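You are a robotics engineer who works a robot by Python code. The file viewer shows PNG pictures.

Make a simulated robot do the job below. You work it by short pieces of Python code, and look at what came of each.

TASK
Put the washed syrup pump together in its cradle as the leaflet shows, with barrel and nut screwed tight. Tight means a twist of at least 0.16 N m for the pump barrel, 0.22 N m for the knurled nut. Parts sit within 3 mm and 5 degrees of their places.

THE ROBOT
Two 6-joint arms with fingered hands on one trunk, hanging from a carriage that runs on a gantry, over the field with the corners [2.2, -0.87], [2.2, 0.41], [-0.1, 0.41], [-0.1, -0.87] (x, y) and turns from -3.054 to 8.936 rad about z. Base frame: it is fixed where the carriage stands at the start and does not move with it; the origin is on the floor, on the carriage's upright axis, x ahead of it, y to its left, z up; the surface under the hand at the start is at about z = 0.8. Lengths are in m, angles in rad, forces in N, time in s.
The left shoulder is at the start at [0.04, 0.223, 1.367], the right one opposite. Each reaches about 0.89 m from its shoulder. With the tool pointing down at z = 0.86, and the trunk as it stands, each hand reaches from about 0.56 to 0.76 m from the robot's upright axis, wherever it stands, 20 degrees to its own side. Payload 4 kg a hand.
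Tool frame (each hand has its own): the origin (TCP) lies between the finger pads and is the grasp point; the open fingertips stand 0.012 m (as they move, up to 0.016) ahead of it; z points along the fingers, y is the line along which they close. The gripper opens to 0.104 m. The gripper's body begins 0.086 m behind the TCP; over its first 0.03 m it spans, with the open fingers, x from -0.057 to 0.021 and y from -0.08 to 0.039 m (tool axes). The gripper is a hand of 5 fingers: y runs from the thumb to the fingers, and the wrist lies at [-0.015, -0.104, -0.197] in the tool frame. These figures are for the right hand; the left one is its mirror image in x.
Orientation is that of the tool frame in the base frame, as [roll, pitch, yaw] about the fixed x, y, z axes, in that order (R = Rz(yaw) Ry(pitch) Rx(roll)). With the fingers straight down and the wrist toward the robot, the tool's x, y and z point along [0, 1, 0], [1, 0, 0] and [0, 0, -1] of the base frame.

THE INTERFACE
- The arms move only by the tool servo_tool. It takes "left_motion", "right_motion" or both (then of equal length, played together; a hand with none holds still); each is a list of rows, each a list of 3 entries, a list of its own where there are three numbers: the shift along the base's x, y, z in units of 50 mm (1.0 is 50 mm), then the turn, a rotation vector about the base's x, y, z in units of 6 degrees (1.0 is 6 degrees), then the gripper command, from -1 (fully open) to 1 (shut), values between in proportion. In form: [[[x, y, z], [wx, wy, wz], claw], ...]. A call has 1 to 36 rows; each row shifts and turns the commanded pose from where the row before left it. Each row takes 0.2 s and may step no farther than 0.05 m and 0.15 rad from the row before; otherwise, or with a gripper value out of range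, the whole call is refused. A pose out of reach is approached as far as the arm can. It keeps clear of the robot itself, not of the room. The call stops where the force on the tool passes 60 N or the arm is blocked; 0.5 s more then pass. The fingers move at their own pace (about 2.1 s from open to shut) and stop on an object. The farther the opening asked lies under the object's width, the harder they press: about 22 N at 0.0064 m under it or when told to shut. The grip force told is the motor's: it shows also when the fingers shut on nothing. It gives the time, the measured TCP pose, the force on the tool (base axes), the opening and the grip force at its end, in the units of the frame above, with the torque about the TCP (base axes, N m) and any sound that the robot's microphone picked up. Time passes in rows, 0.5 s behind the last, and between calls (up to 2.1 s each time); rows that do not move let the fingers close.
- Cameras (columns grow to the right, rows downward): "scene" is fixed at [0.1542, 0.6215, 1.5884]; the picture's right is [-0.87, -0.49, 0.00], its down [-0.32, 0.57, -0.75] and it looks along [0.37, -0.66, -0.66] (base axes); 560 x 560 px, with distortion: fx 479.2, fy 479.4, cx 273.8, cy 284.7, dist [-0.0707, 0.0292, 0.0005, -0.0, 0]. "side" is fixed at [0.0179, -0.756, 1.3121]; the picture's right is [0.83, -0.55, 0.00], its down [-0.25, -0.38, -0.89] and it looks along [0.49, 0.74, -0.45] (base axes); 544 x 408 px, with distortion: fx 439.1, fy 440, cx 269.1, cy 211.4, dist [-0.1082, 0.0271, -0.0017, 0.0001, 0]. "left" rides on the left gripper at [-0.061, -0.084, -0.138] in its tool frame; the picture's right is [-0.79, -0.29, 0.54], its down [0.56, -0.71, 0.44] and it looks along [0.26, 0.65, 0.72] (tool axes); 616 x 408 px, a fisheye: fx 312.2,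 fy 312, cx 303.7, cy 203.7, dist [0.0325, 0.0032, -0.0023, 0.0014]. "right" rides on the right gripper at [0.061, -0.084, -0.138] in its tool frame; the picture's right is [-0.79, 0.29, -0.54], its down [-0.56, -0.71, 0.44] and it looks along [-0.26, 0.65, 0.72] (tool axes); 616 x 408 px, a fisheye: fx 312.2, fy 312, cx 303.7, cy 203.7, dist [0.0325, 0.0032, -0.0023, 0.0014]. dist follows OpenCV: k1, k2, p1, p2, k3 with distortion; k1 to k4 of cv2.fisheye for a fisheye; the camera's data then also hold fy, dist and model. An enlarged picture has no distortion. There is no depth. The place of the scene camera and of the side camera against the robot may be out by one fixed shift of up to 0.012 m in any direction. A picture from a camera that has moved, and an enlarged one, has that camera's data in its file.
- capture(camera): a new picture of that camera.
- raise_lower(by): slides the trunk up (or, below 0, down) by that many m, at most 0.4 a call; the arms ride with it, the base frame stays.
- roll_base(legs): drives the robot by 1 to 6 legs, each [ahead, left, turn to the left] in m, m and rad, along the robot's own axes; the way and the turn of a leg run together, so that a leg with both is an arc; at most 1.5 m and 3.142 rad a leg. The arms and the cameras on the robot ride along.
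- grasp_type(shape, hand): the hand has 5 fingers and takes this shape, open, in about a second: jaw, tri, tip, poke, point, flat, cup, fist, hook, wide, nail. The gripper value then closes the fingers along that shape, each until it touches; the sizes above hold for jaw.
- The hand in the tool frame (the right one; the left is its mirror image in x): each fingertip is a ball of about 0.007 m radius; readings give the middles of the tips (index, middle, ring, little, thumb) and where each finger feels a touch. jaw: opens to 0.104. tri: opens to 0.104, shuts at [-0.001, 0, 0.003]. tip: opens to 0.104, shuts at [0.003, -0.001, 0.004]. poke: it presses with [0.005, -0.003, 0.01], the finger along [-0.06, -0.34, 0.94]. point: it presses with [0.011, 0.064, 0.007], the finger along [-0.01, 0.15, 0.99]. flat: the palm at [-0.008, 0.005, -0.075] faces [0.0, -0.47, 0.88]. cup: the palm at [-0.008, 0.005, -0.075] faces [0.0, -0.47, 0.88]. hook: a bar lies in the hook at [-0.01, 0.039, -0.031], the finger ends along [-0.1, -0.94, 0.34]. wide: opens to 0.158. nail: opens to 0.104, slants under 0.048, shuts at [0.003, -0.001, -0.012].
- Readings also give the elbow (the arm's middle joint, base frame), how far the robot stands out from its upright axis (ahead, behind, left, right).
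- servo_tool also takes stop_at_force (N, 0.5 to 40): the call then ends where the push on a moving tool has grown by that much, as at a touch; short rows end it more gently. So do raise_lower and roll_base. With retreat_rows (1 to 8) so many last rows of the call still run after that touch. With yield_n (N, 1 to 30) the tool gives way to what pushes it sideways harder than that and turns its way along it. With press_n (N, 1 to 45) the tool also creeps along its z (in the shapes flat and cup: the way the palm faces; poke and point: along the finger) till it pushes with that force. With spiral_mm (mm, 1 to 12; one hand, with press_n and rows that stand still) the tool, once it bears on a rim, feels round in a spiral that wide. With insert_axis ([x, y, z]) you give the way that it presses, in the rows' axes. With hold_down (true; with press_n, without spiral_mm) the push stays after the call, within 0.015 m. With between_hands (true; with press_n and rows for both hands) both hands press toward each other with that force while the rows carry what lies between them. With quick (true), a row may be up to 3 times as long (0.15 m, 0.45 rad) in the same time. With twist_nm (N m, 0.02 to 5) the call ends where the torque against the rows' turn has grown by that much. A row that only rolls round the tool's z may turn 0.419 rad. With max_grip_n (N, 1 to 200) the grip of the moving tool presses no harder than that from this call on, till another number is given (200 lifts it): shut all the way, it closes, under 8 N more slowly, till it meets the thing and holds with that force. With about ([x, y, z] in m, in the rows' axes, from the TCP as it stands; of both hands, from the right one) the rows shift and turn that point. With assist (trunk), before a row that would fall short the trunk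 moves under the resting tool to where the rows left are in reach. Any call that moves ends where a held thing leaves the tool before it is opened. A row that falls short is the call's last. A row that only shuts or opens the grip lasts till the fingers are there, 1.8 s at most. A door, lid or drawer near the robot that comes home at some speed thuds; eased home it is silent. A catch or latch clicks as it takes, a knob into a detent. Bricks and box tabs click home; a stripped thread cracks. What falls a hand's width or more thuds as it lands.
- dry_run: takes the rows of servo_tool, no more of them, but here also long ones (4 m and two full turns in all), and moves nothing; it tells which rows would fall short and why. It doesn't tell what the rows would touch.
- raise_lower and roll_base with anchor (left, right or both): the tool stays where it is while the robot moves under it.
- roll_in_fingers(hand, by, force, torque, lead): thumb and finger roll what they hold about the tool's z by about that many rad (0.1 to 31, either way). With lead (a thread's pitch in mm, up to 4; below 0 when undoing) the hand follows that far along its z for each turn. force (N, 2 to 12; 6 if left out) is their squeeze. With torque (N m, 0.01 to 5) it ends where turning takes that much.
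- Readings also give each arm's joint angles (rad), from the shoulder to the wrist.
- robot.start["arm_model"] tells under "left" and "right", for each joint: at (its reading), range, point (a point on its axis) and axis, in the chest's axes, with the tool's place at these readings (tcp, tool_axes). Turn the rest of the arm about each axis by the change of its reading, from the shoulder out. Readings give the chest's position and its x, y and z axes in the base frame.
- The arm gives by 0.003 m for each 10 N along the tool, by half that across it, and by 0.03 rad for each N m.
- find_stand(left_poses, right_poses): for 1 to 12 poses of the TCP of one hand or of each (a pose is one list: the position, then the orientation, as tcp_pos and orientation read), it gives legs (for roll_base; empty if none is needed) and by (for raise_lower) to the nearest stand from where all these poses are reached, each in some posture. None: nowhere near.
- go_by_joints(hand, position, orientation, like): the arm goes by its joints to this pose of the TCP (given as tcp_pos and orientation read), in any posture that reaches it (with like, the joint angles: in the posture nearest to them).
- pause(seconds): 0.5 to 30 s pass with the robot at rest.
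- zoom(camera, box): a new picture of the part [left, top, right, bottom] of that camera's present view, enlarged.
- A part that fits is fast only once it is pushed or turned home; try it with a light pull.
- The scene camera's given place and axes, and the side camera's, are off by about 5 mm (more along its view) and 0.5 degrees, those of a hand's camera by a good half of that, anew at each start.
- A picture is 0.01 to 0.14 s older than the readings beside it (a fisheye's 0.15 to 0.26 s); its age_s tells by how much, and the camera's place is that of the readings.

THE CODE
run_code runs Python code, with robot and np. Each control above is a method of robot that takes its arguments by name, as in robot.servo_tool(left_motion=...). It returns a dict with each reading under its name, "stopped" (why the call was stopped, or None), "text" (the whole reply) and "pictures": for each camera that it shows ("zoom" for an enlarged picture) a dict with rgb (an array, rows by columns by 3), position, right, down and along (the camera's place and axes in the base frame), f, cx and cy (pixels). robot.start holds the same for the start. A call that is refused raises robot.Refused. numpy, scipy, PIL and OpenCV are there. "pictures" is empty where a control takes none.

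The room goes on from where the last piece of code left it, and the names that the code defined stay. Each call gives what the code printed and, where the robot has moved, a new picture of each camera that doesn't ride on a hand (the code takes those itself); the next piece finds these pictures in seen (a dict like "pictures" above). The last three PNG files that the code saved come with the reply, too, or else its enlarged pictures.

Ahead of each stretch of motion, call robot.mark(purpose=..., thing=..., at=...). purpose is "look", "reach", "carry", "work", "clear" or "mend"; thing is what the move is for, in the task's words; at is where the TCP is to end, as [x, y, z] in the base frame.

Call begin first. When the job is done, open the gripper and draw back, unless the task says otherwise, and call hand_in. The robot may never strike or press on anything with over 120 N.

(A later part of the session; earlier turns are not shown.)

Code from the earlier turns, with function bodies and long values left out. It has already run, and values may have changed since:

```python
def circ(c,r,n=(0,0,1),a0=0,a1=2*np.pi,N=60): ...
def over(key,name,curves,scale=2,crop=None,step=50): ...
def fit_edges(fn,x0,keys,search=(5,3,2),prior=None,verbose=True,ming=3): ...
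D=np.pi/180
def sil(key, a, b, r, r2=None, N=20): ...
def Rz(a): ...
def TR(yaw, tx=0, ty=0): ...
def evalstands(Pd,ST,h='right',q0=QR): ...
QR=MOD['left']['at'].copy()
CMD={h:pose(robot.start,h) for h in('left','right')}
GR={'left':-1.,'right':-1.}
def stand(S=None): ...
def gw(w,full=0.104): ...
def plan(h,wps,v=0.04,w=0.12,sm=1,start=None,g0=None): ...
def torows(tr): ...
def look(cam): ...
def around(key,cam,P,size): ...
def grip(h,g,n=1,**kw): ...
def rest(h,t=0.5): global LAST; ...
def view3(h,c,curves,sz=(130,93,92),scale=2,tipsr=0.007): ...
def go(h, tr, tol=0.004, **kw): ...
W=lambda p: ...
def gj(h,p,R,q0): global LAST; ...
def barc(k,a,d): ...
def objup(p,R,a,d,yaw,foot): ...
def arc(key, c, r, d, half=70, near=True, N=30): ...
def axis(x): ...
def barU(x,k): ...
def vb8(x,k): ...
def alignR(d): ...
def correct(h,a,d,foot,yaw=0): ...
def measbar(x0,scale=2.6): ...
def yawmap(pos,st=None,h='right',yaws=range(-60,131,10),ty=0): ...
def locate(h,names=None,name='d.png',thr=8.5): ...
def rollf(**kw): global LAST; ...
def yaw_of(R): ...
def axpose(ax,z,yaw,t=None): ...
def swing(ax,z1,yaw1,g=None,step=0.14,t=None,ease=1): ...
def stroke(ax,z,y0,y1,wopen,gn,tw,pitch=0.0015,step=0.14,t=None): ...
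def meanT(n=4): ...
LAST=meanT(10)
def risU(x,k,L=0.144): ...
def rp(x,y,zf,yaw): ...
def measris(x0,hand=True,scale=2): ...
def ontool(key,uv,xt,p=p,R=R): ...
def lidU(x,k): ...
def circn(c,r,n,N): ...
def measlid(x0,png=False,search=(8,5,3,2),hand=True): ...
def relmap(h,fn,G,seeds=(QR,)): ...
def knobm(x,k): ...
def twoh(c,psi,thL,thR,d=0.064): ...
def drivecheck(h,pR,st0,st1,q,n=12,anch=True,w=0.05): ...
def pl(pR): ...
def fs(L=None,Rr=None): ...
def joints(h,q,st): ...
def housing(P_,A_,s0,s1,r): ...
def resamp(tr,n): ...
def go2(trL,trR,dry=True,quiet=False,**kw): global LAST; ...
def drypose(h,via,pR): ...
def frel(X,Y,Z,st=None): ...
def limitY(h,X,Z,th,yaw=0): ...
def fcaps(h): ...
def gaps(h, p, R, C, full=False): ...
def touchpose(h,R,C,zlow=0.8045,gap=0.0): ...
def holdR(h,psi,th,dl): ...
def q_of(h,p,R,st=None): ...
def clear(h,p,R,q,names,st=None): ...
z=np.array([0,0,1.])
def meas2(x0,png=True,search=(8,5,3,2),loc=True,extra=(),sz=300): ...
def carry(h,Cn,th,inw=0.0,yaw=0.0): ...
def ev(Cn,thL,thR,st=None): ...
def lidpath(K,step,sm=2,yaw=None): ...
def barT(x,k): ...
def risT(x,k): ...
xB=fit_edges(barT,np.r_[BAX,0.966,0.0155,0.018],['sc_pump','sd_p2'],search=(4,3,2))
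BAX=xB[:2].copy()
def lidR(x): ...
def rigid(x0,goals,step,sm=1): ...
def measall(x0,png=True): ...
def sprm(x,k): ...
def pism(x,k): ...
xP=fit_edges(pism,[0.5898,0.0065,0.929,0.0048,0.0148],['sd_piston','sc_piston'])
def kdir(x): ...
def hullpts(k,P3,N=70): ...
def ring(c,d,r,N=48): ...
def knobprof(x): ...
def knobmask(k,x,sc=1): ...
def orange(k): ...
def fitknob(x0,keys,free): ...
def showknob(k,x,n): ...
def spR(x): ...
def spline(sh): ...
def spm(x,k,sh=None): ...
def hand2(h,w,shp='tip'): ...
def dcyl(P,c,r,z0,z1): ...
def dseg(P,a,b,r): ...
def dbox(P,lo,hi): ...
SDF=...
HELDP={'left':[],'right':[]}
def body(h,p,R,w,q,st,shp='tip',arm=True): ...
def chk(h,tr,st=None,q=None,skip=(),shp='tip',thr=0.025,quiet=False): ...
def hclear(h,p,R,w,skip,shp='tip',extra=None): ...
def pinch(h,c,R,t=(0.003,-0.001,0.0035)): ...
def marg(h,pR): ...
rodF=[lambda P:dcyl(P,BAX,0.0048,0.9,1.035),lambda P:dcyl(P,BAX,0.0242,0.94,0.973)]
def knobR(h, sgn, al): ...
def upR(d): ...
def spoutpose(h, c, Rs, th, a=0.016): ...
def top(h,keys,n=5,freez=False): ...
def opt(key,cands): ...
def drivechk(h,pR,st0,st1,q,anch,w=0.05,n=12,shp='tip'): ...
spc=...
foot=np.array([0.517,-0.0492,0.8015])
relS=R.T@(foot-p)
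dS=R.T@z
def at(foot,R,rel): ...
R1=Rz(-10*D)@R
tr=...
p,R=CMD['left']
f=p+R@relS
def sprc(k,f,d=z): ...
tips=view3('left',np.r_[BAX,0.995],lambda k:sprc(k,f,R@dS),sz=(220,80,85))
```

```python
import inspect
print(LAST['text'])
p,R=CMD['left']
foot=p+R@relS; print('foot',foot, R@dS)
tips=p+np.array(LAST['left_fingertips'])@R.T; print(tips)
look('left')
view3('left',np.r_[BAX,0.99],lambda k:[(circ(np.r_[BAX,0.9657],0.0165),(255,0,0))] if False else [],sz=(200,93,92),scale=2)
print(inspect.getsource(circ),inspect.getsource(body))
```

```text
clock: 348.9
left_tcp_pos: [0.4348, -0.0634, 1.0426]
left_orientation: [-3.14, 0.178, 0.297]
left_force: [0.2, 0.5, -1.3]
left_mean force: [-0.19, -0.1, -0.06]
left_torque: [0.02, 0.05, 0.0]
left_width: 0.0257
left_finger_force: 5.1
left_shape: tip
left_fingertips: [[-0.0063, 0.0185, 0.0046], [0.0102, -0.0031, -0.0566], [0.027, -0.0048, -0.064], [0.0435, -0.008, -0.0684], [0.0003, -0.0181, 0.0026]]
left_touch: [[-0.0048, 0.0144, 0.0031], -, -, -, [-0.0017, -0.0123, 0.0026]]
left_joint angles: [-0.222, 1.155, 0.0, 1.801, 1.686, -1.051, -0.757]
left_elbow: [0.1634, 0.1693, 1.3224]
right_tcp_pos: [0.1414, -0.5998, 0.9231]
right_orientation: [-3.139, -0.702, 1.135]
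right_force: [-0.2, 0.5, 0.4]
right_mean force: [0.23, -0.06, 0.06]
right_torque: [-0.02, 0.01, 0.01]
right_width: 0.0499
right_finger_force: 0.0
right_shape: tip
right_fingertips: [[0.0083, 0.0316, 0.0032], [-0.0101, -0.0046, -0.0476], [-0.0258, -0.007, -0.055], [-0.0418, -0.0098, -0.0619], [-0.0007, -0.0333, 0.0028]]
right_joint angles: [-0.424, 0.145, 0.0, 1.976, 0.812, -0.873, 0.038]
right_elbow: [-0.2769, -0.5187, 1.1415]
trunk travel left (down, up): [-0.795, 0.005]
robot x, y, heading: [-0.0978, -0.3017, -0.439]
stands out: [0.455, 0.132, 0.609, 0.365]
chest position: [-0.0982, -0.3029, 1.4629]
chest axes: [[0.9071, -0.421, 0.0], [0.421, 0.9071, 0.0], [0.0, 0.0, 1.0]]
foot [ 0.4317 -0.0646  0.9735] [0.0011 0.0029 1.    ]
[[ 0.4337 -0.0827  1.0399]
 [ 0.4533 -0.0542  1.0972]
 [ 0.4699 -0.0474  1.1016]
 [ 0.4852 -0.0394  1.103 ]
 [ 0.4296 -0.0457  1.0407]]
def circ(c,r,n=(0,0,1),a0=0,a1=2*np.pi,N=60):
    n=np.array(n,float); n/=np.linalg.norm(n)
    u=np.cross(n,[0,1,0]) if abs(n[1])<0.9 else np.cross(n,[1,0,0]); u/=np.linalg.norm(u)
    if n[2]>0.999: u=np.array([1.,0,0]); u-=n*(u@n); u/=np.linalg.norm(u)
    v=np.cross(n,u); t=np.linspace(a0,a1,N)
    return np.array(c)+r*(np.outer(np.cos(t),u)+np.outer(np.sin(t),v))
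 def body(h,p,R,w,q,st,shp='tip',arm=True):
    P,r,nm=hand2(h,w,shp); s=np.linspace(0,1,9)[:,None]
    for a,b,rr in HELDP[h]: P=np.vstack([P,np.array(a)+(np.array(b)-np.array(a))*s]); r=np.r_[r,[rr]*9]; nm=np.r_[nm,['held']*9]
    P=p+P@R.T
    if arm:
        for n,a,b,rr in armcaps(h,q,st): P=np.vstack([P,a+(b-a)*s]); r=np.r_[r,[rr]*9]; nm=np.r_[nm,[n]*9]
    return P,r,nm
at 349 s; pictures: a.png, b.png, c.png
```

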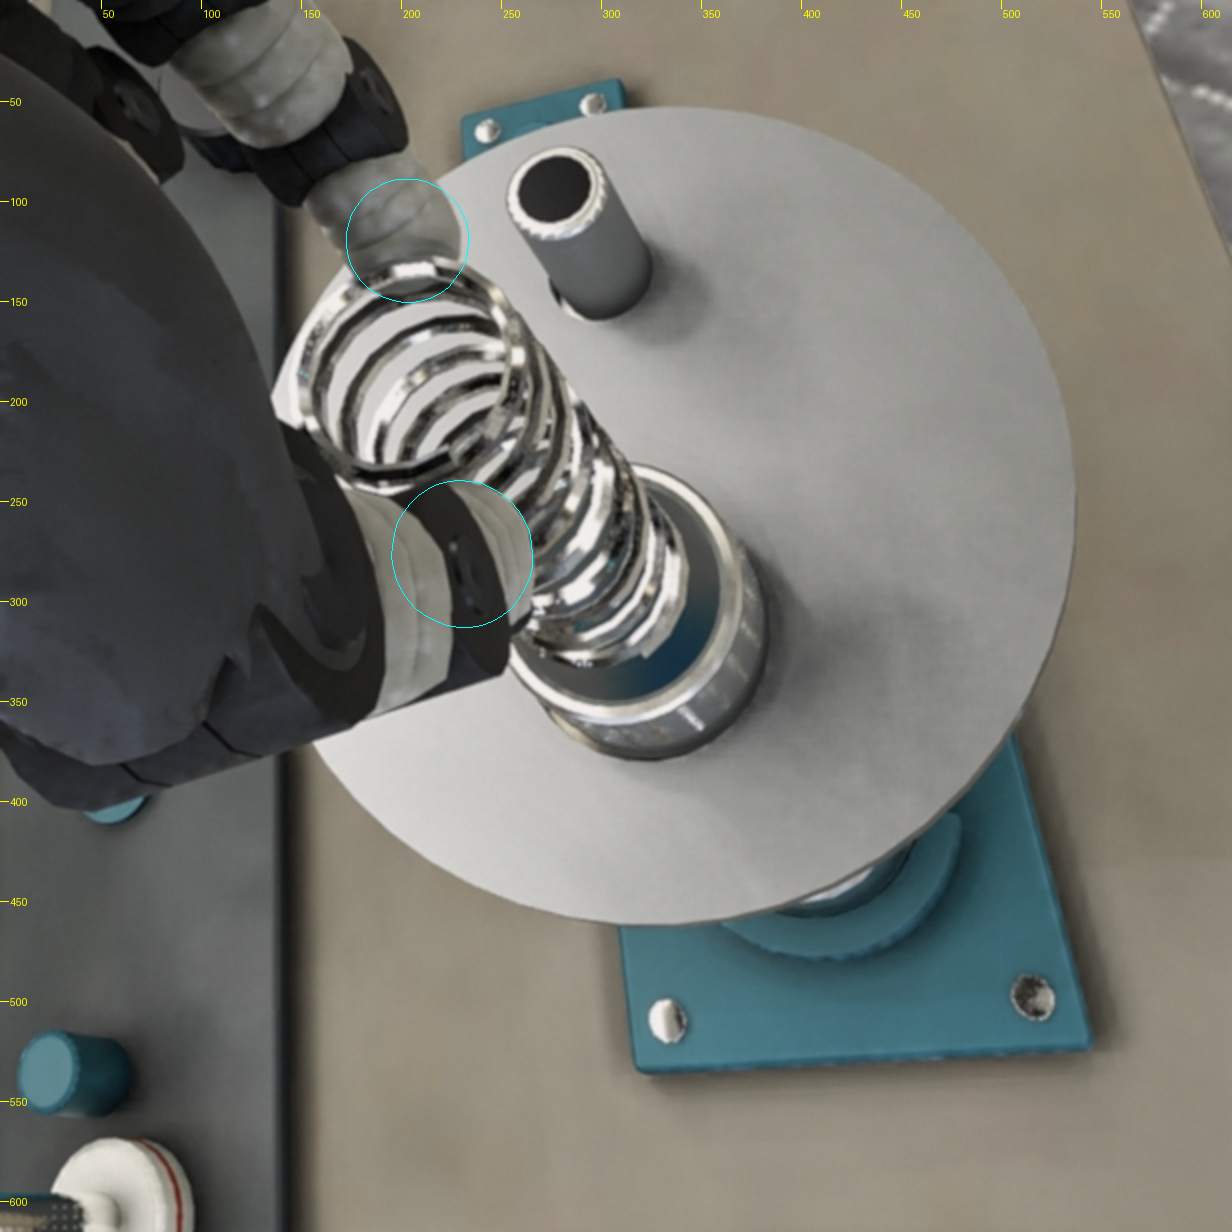

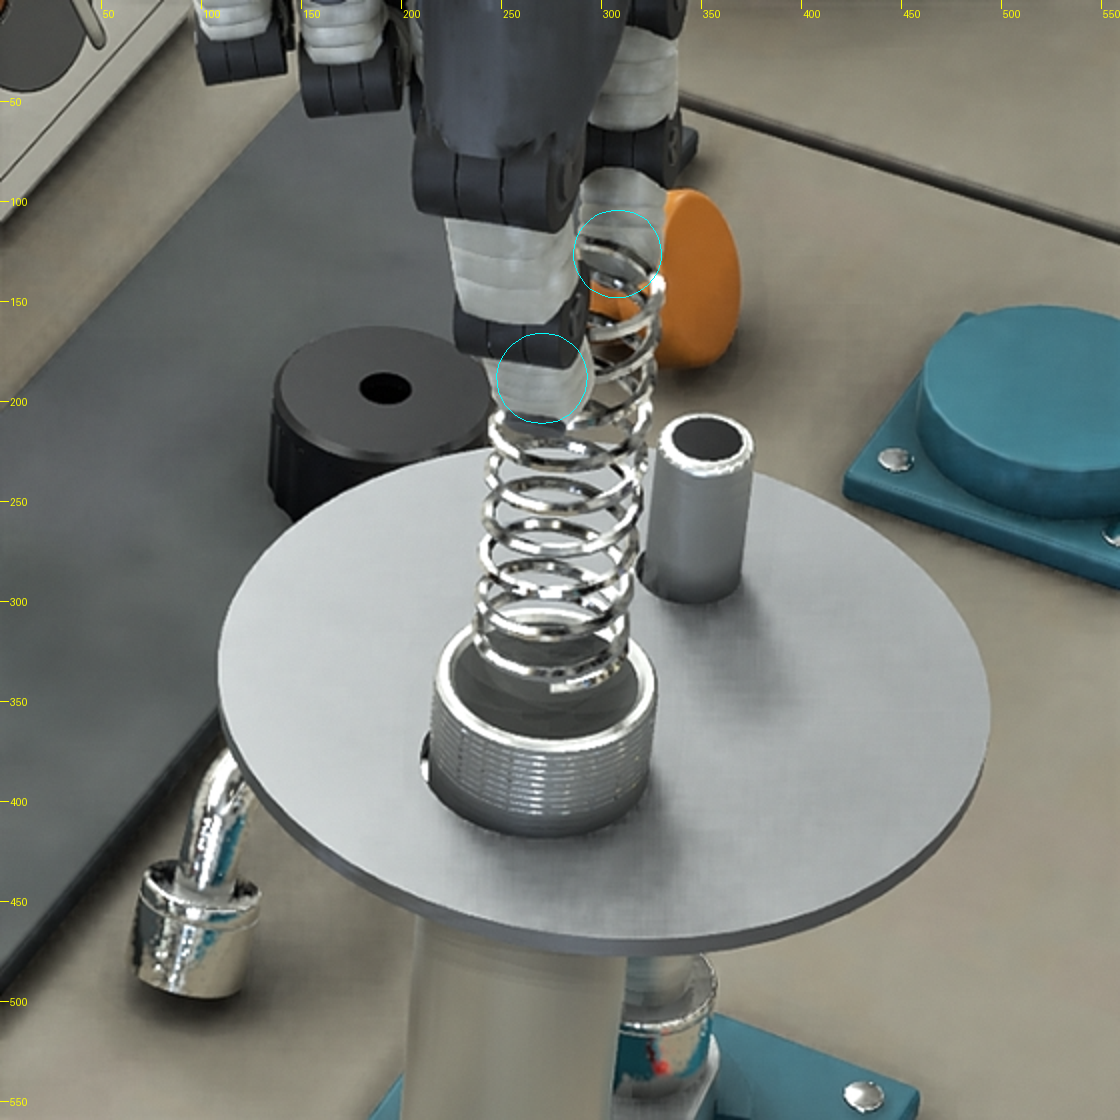

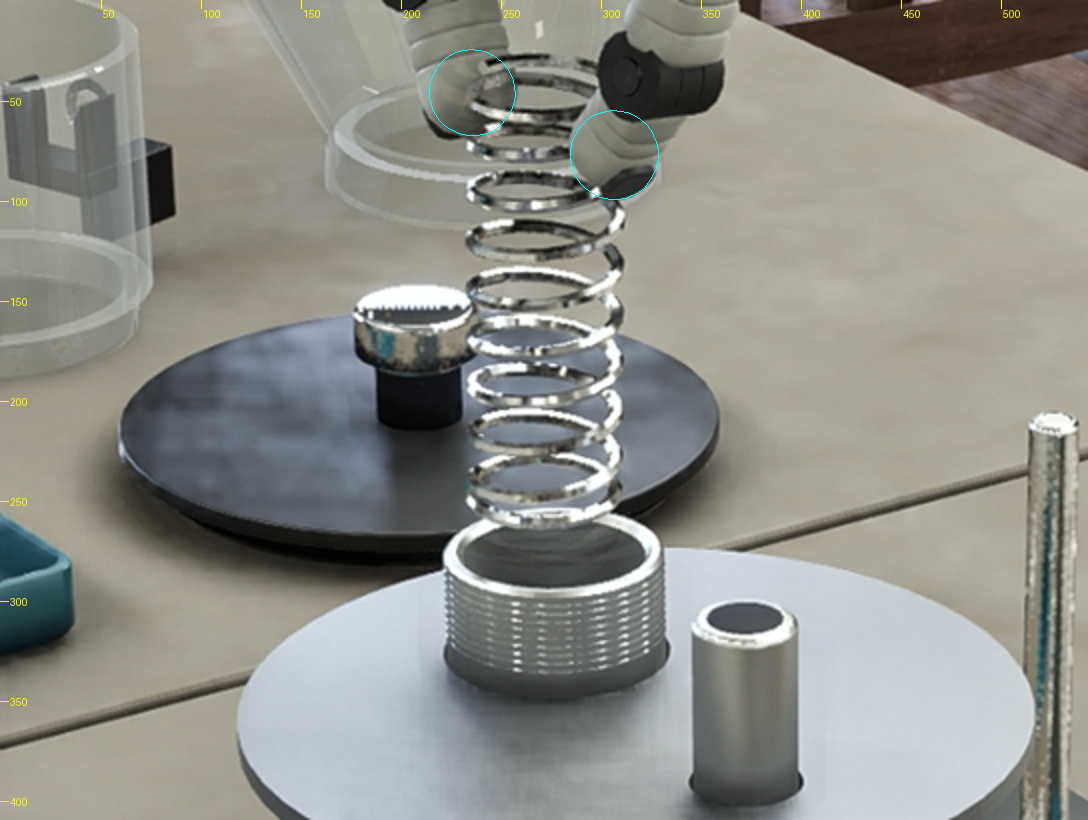

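```python
p,R=CMD['left']
d=np.array([0.0005,-0.0009,0])
tr=plan('left',[(p+d-z*0.004,R,None,0.004),(p+d-z*0.066,R,None,0.006)],sm=0)
chk('left',tr,skip=('barrel',))
HP=HELDP['left']; HELDP['left']=[]; chk('left',tr); HELDP['left']=HP
robot.mark(purpose='carry',thing='spring',at=[float(v) for v in tr[-1][0]])
S=go('left',tr,stop_at_force=3)
print(S['stopped'],S['left_force'],S['left_width'])
look('left')
view3('left',np.r_[BAX,0.96],[],sz=(200,93,92),scale=2)
```

```text
left rows 12 margin 0.71 sv 0.050 ikerr 0.0000 dq 0.02 q [-0.13  0.92  0.    1.64  1.51 -1.16 -0.88] {'lid': (-0.0136, 'held', 12), 'riser': (0.0238, 'ix1', 12)}
left rows 12 margin 0.71 sv 0.050 ikerr 0.0000 dq 0.02 q [-0.13  0.92  0.    1.64  1.51 -1.16 -0.88] {'lid': (0.0192, 'th2', 12), 'barrel': (0.0002, 'th2', 12), 'riser': (0.0238, 'ix1', 12)}
t=352.2 left p [ 0.4343 -0.0644  0.9766] err mm [-1.2 -0.5 -0.7] deg [0.01 0.04 0.01] F [-0.7, -0.2, -0.5] T [0.05, -0.04, -0.03] w 0.0259 ff 5.4 stopped None
    ["left joints allow a turn about the tool's z of: [0.873, -2.793]", 'left_touch: [[-0.0053, 0.0132, 0.0024], -, -, -, [-0.0014, -0.0127, 0.0029]]']
None [-0.7, -0.2, -0.5] 0.0259
at 352 s; pictures: scene, side, a.png, b.png, c.png
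```

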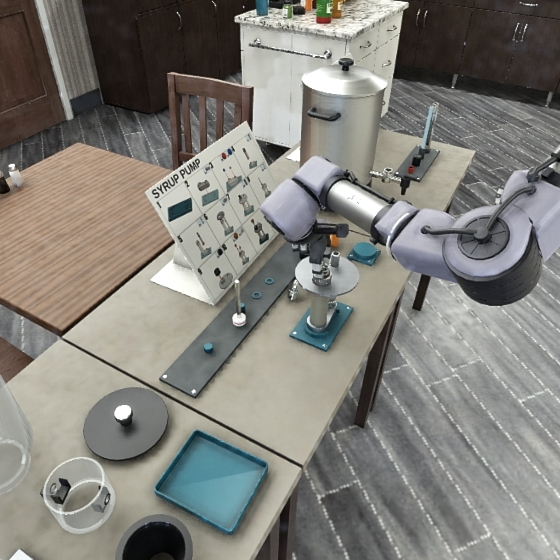

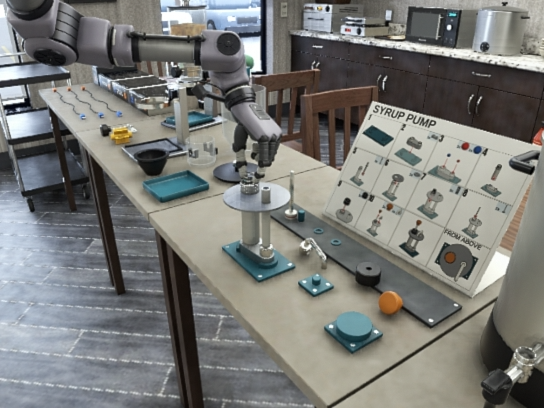

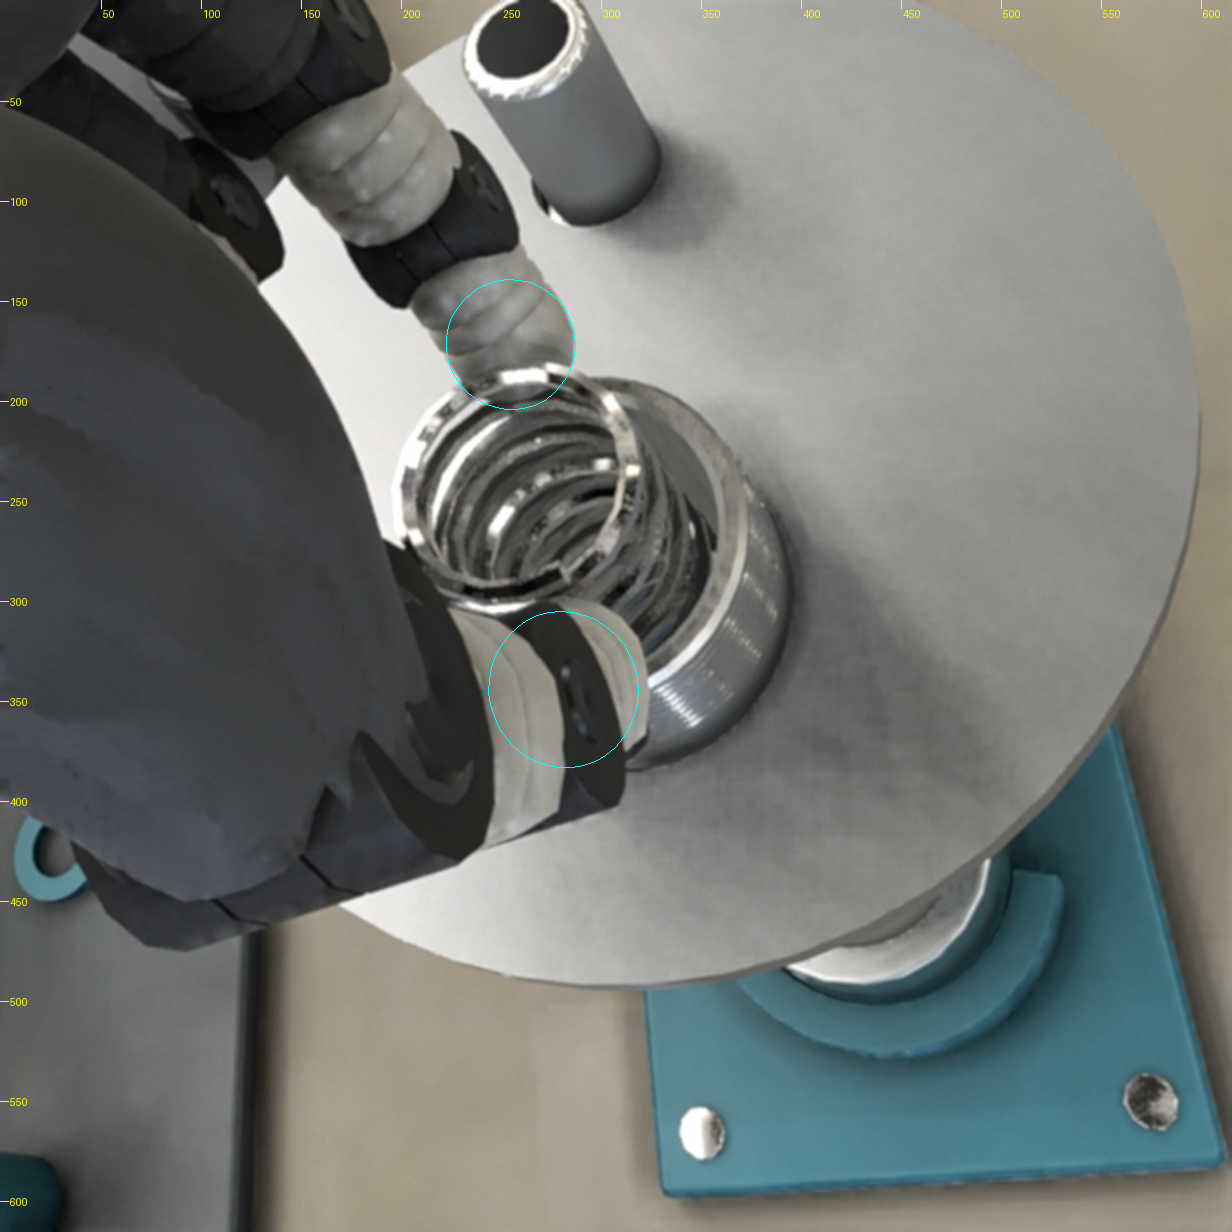

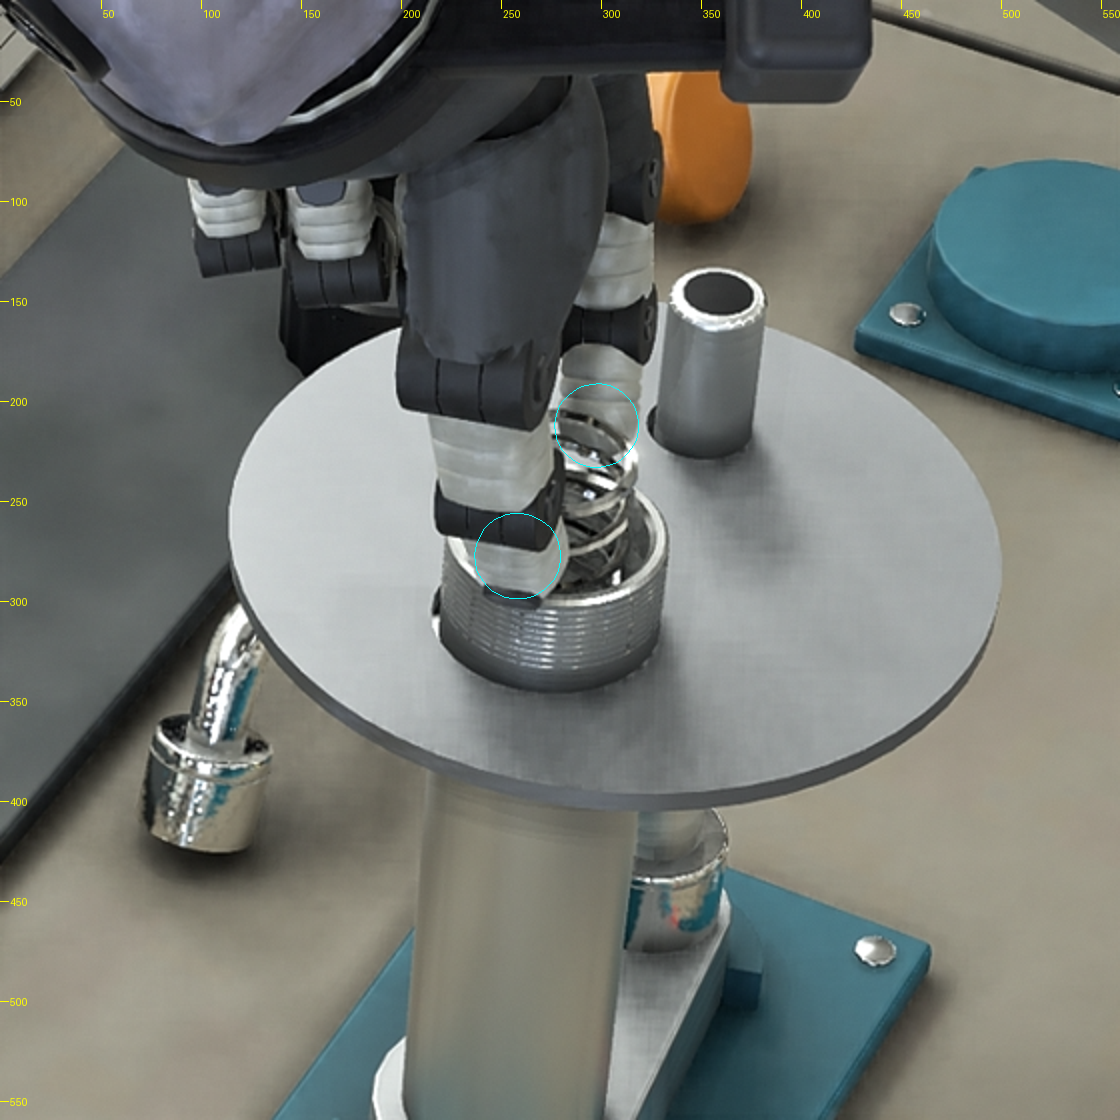

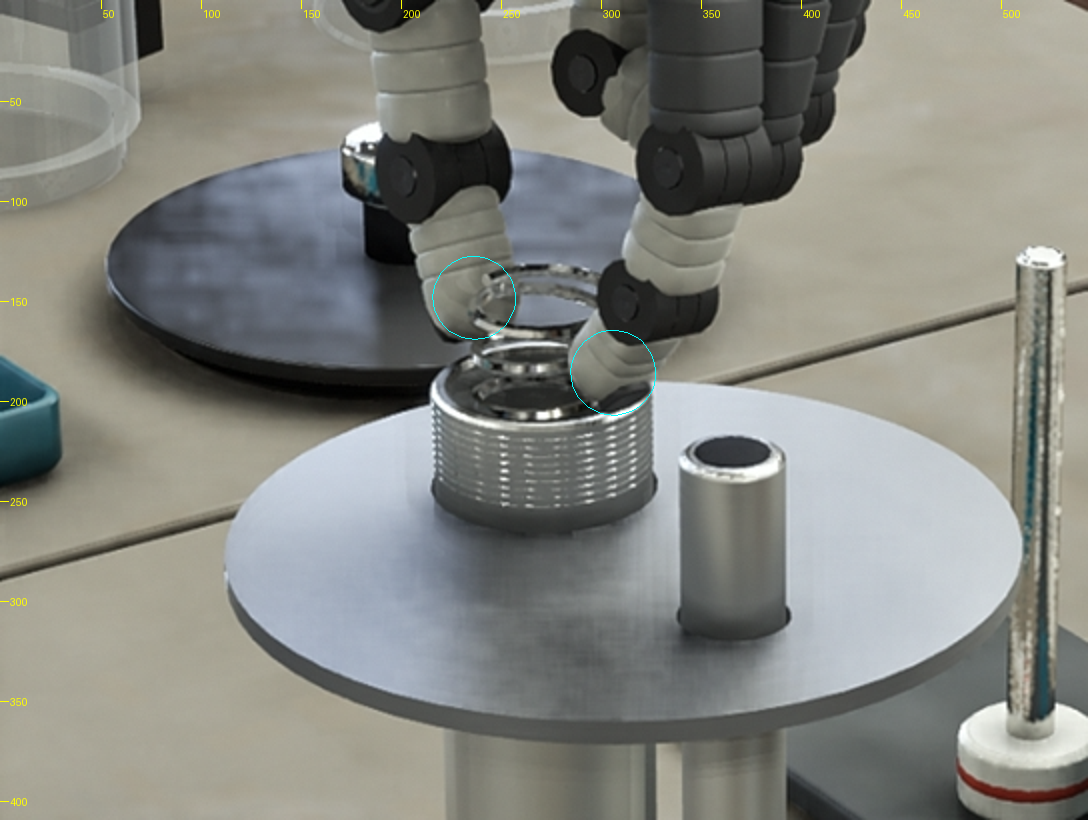

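```python
print(xP)
print(rodF)
HELDP['left']=[]
for yaw in (-100,-90,-80,-70,-60,20,30):
    out=[]
    for th in (0,):
        R=TR(yaw,0,-th)
        pk=pinch('left',np.r_[xP[:2],0.918],R); hi=pinch('left',np.r_[BAX,1.085],R); lo=pinch('left',np.r_[BAX,1.022],R)
        tr=plan('left',[(pk[0]+z*0.05,R,gw(0.03)),(pk[0],R,None),(pk[0]+z*0.1,R,None),(hi[0],R,None),(lo[0],R,None)],start=(CMD['left'][0]+z*0.03,CMD['left'][1]))
        print(yaw,th,end=' '); chk('left',tr,skip=('piston',))
```

```text
[0.5905 0.0074 0.9294 0.0047 0.0146]
[<function <lambda> at 0x7f61f1b7e480>, <function <lambda> at 0x7f61f1b7e520>]
-100 0 left rows 16 margin 0.07 sv 0.006 ikerr 0.8836 dq 1.79 q [-0.1   1.    0.    1.74  1.6  -1.33 -1.24] {}
-90 0 left rows 16 margin 0.04 sv 0.005 ikerr 0.7796 dq 2.03 q [-0.2   1.08  0.    1.8   1.61 -1.13 -1.08] {}
-80 0 left rows 16 margin 0.42 sv 0.007 ikerr 0.0347 dq 0.47 q [-0.31  1.15  0.    1.87  1.58 -0.93 -0.89] {}
-70 0 left rows 16 margin 0.07 sv 0.000 ikerr 0.0053 dq 1.47 q [-1.07  1.8   0.    1.82  0.46  0.2   0.66] {}
-60 0 left rows 16 margin 0.18 sv 0.000 ikerr 0.0377 dq 0.65 q [-0.98  1.69  0.    1.93  0.66  0.    0.53] {}
20 0 left rows 25 margin 0.31 sv 0.055 ikerr 0.0000 dq 0.17 q [-0.29  0.5   0.    2.09 -0.07 -1.4   1.03] {}
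30 0 left rows 27 margin 0.35 sv 0.064 ikerr 0.0000 dq 0.16 q [-0.23  0.41  0.    2.06 -0.17 -1.51  1.11] {}
at 352 s; pictures: none, as the robot has not moved
```

```python
look('scene');look('side')
around('sc','scene',np.r_[xP[:2],0.87],93); around('sd','side',np.r_[xP[:2],0.87],92)
xP2=fit_edges(pism,xP,['sc','sd'],prior=[0.005,0.005,0.002,0.0002,0.0002])
RP=TR(25)
pk=pinch('left',np.r_[xP[:2],0.918],RP)
p,R=CMD['left']
tr0=[(p,R,GR['left'])]+[(p,R,gw(0.036))]*2
tr=plan('left',[(p+z*0.025,R,None,0.02),(pk[0]+np.array([-0.03,-0.012,0.062]),TR(15),gw(0.032)),(pk[0]+z*0.026,RP,None,0.02)],g0=gw(0.036),sm=2,w=0.14)
chk('left',tr)
print(robot.dry_run(left_motion=torows(tr))['text'])
```

```text
fit [0.5905 0.0074 0.9293 0.0047 0.0144] med res 0.45 178
left rows 17 margin 0.71 sv 0.067 ikerr 0.0000 dq 0.18 q [ 0.16  0.51  0.    1.28  0.02 -1.02  0.9 ] {'lid': (0.0198, 'th2', 0), 'barrel': (0.0035, 'th2', 0), 'riser': (0.0145, 'ix1', 0), 'piston': (0.0158, 'th2', 17)}
every row is in reach
left fingertips at the last pose, as now bent (base frame): [[0.61, 0.011, 0.944], [0.583, 0.018, 1.005], [0.574, 0.032, 1.012], [0.565, 0.045, 1.017], [0.573, 0.003, 0.945]]
at 352 s; pictures: scene, side, 1346_zoom.png, 1347_zoom.png
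```

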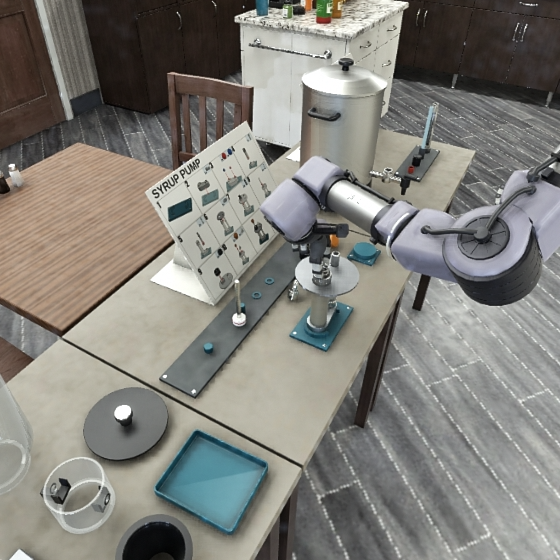

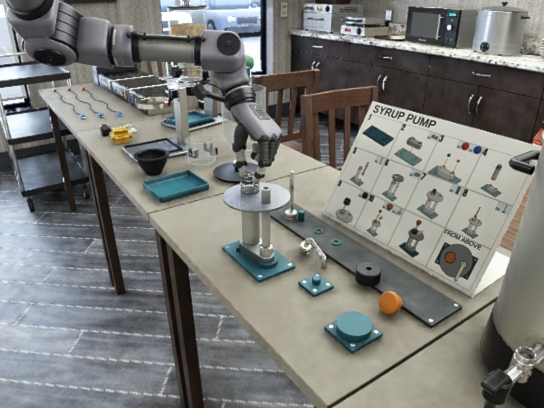

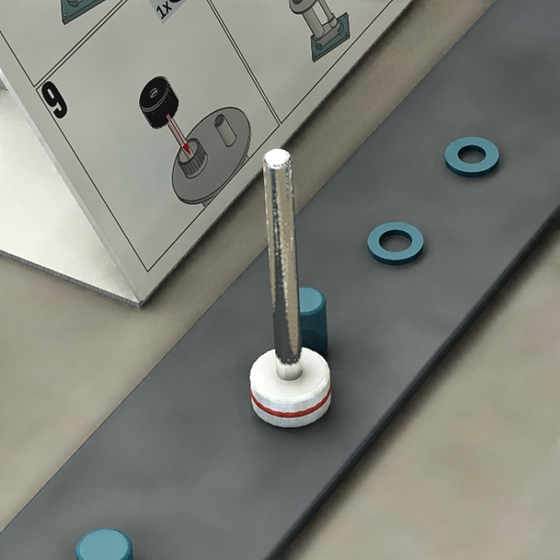

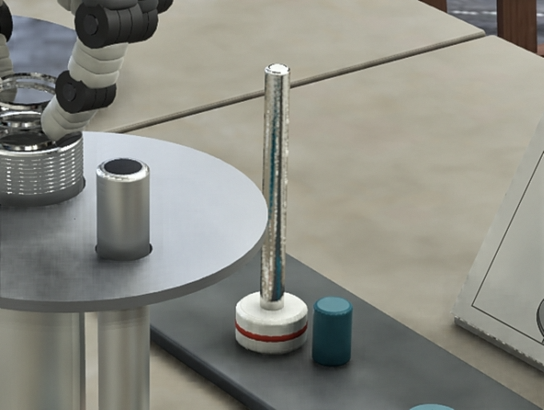

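```python
robot.mark(purpose='clear',thing='spring',at=[float(v) for v in CMD['left'][0]+z*0.025])
S=grip('left',gw(0.036))
print([l for l in S['text'].split('\n') if 'heard' in l or 'touch' in l])
look('left'); around('h0','left',np.r_[BAX,0.96],160); over('h0','d.png',[],scale=1)
look('side'); around('sd0','side',np.r_[BAX,0.96],92); over('sd0','e.png',[],scale=1)
```

```text
t=353.7 left p [ 0.4343 -0.0645  0.9768] err mm [-1.2 -0.6 -0.5] deg [0.01 0.04 0.01] F [0.1, -0.6, 0.8] T [0.01, -0.02, -0.02] w 0.0363 ff 0.0 stopped None
    ["left joints allow a turn about the tool's z of: [0.873, -2.793]", 'left_mean force: [0.04, 0.22, -0.06]']
[]
at 354 s; pictures: scene, side, d.png, e.png
```

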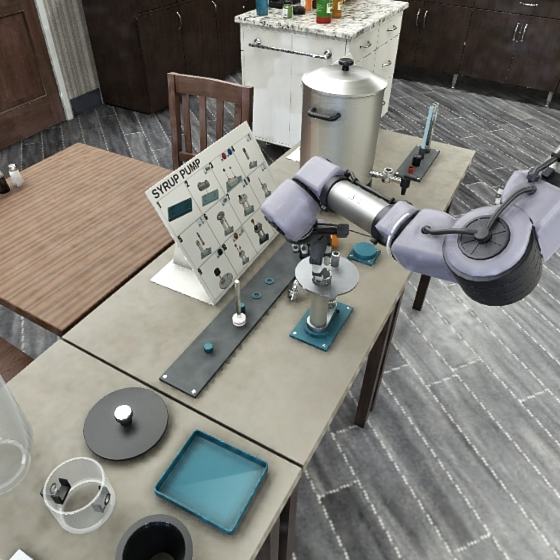

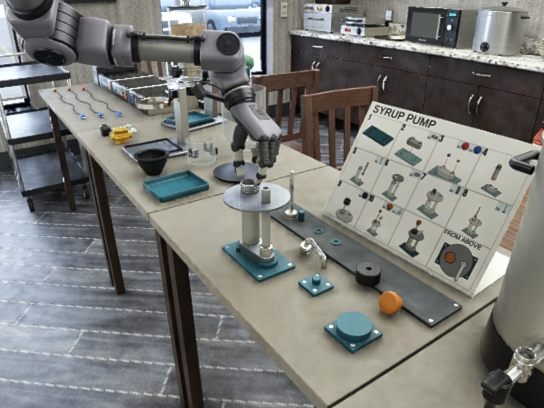

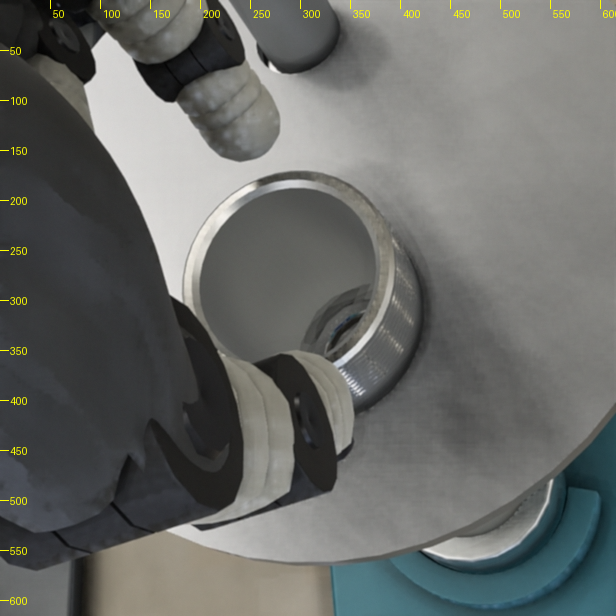

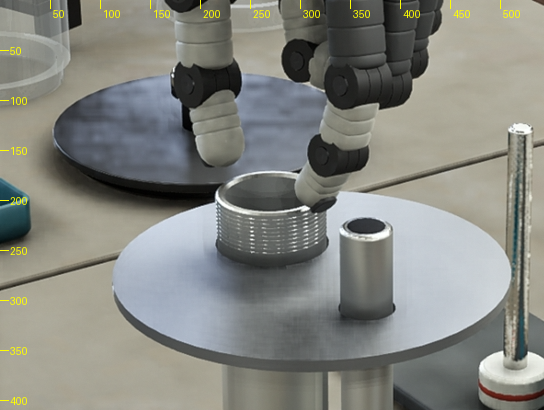

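```python
over('h0','d.png',[(circ(np.r_[BAX,0.9657],0.0185),(255,0,0)),(circ(np.r_[BAX,0.9657],0.0155),(255,0,0)),(circ(np.r_[BAX,0.9135],0.012),(0,255,0))],scale=2)
robot.mark(purpose='reach',thing='piston',at=[float(v) for v in pk[0]])
S=go('left',tr)
rest('left'); look('left'); locate('left',name='e.png')
tips=view3('left',np.r_[xP[:2],0.92],lambda k:[(c,(255,0,0)) for c in pism(xP,k)],sz=(150,93,92))
print(tips)
```

```text
t=357.6 left p [0.5916 0.0091 0.9478] err mm [ 1.4 -1.4  0.3] deg [0.27 0.23 0.16] F [0.1, 0.0, -0.5] T [-0.03, -0.01, -0.03] w 0.032 ff 0.1 stopped None
    ["left joints allow a turn about the tool's z of: [1.571, -1.396]"]
t=358.1 left p [0.5918 0.009  0.9481] err mm [ 1.6 -1.5  0.6] deg [0.3  0.18 0.16] F [0.1, -0.3, -0.3] T [0.01, 0.01, -0.01] w 0.032 ff 0.0 stopped None
    ['left_mean force: [0.15, -0.24, 0.04]']
locate [0.5918 0.0099 0.9472] -read [-0.   0.9 -0.9] -cmd [ 1.6 -0.6 -0.3] [('k_mp', 0.3), ('w1', 0.1), ('w2', 0.2)]
[[ 0.6166  0.0126  0.9435]
 [ 0.5843  0.0174  0.994 ]
 [ 0.5741  0.0299  1.0026]
 [ 0.5657  0.0439  1.0081]
 [ 0.5703 -0.0001  0.9441]]
at 358 s; pictures: scene, side, a.png, b.png, c.png
```

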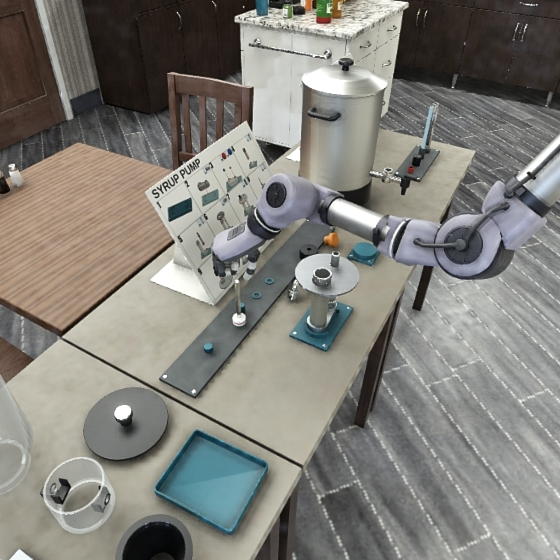

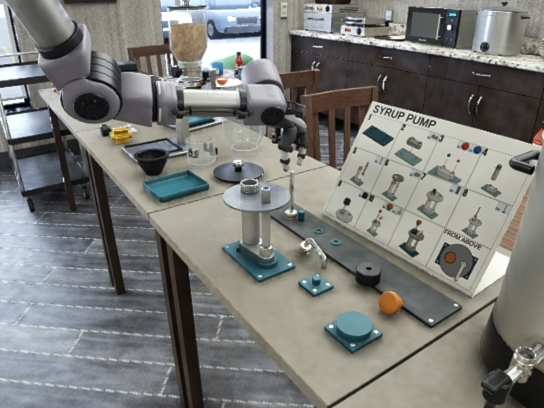

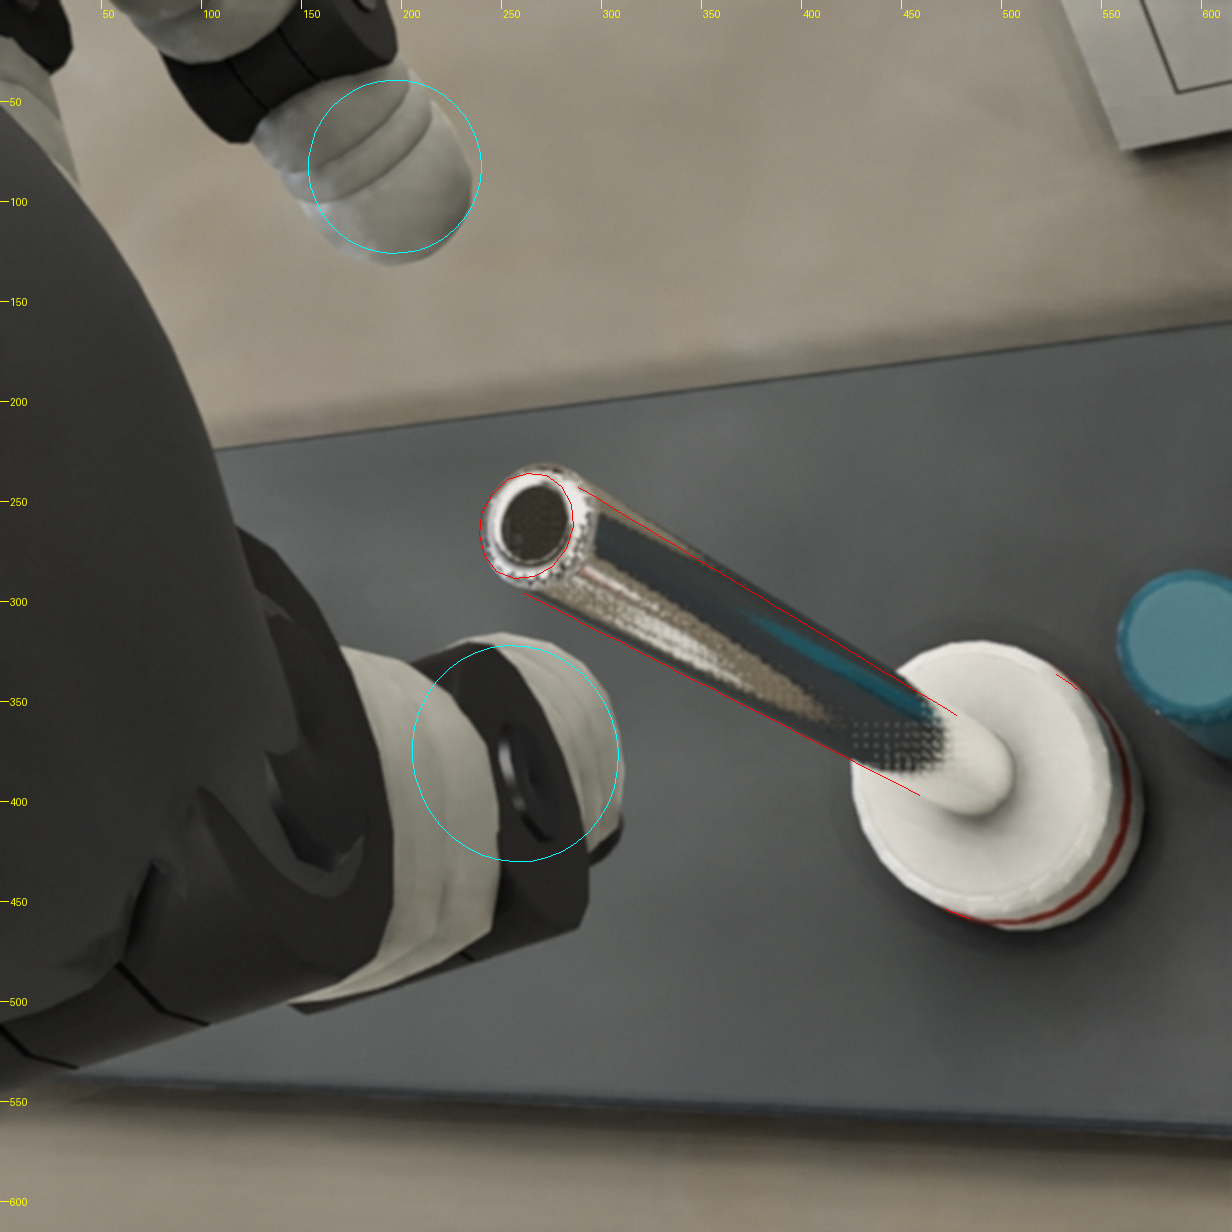

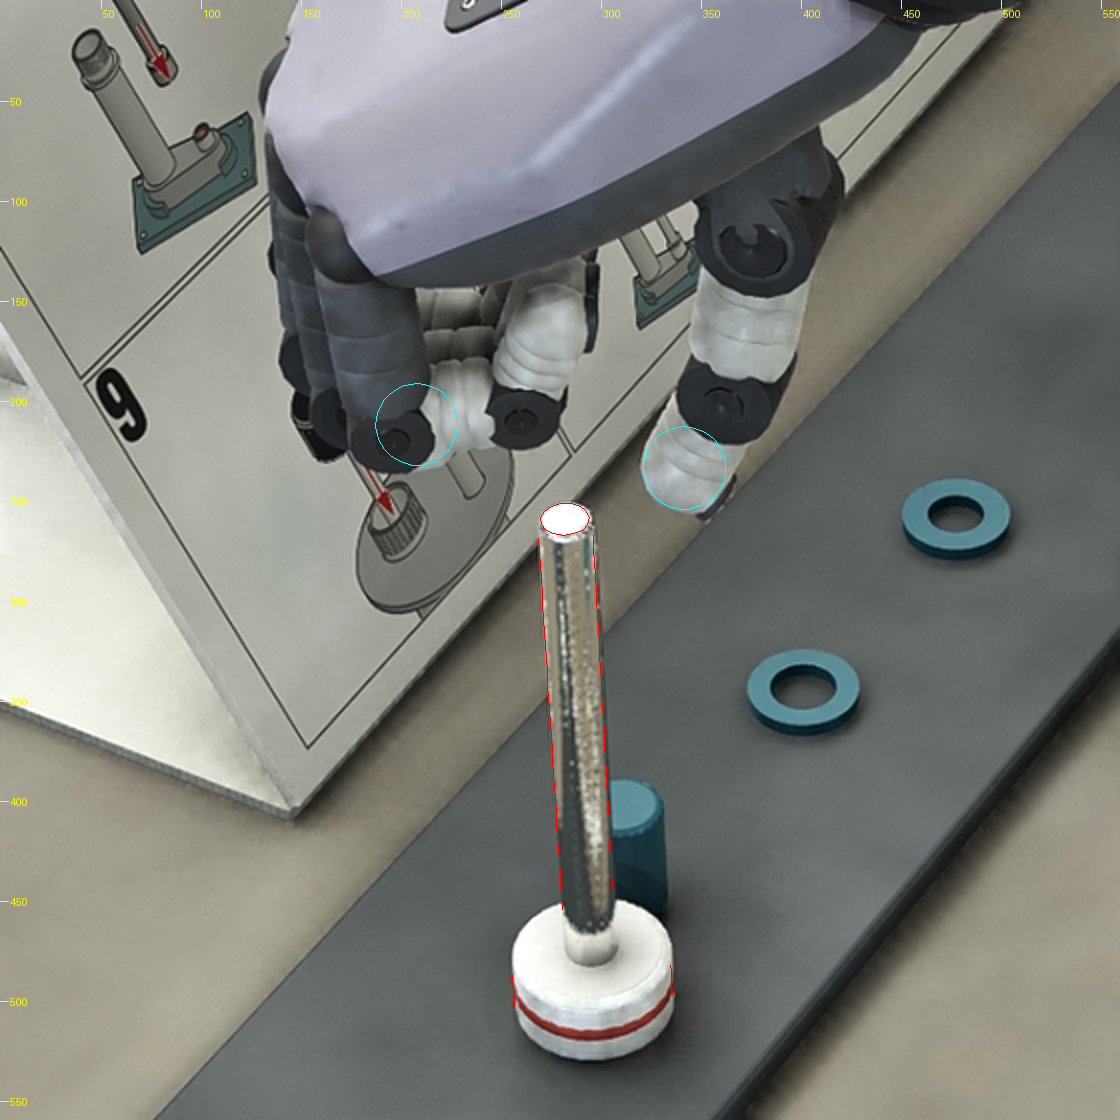

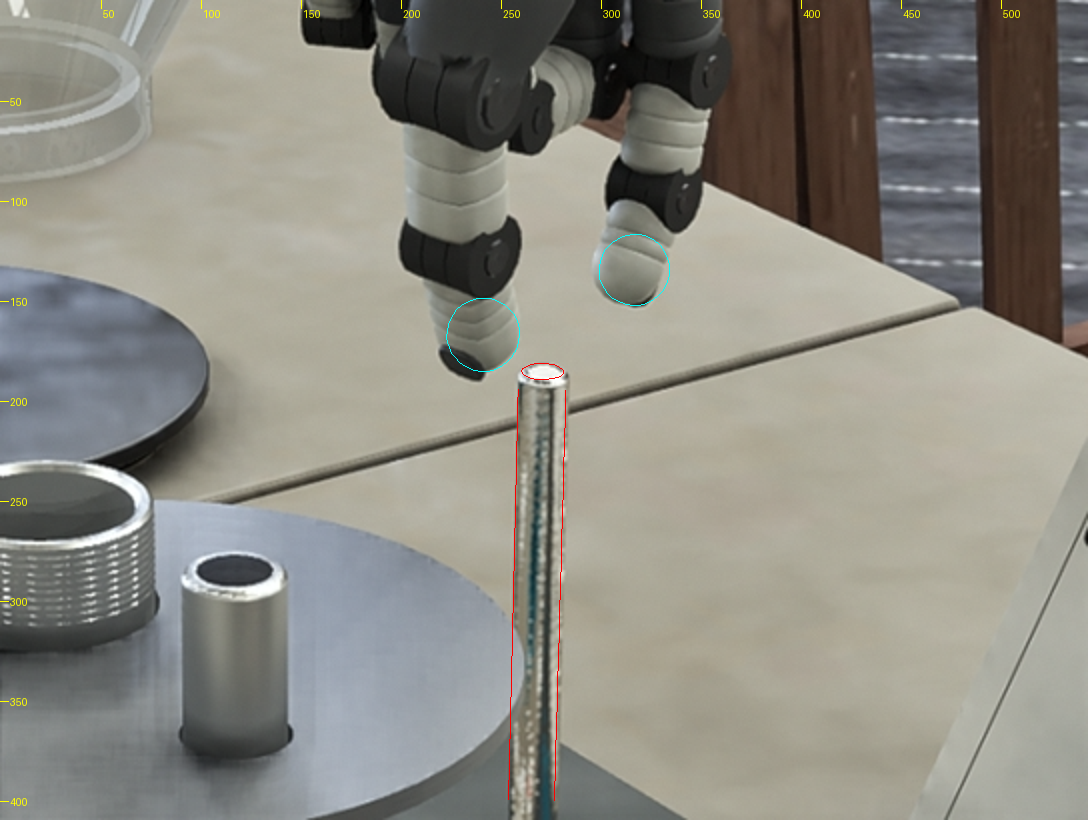

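View d.png

```text
The path d.png is not an absolute path, it should start with `/`. Maybe you meant /d.png?
```

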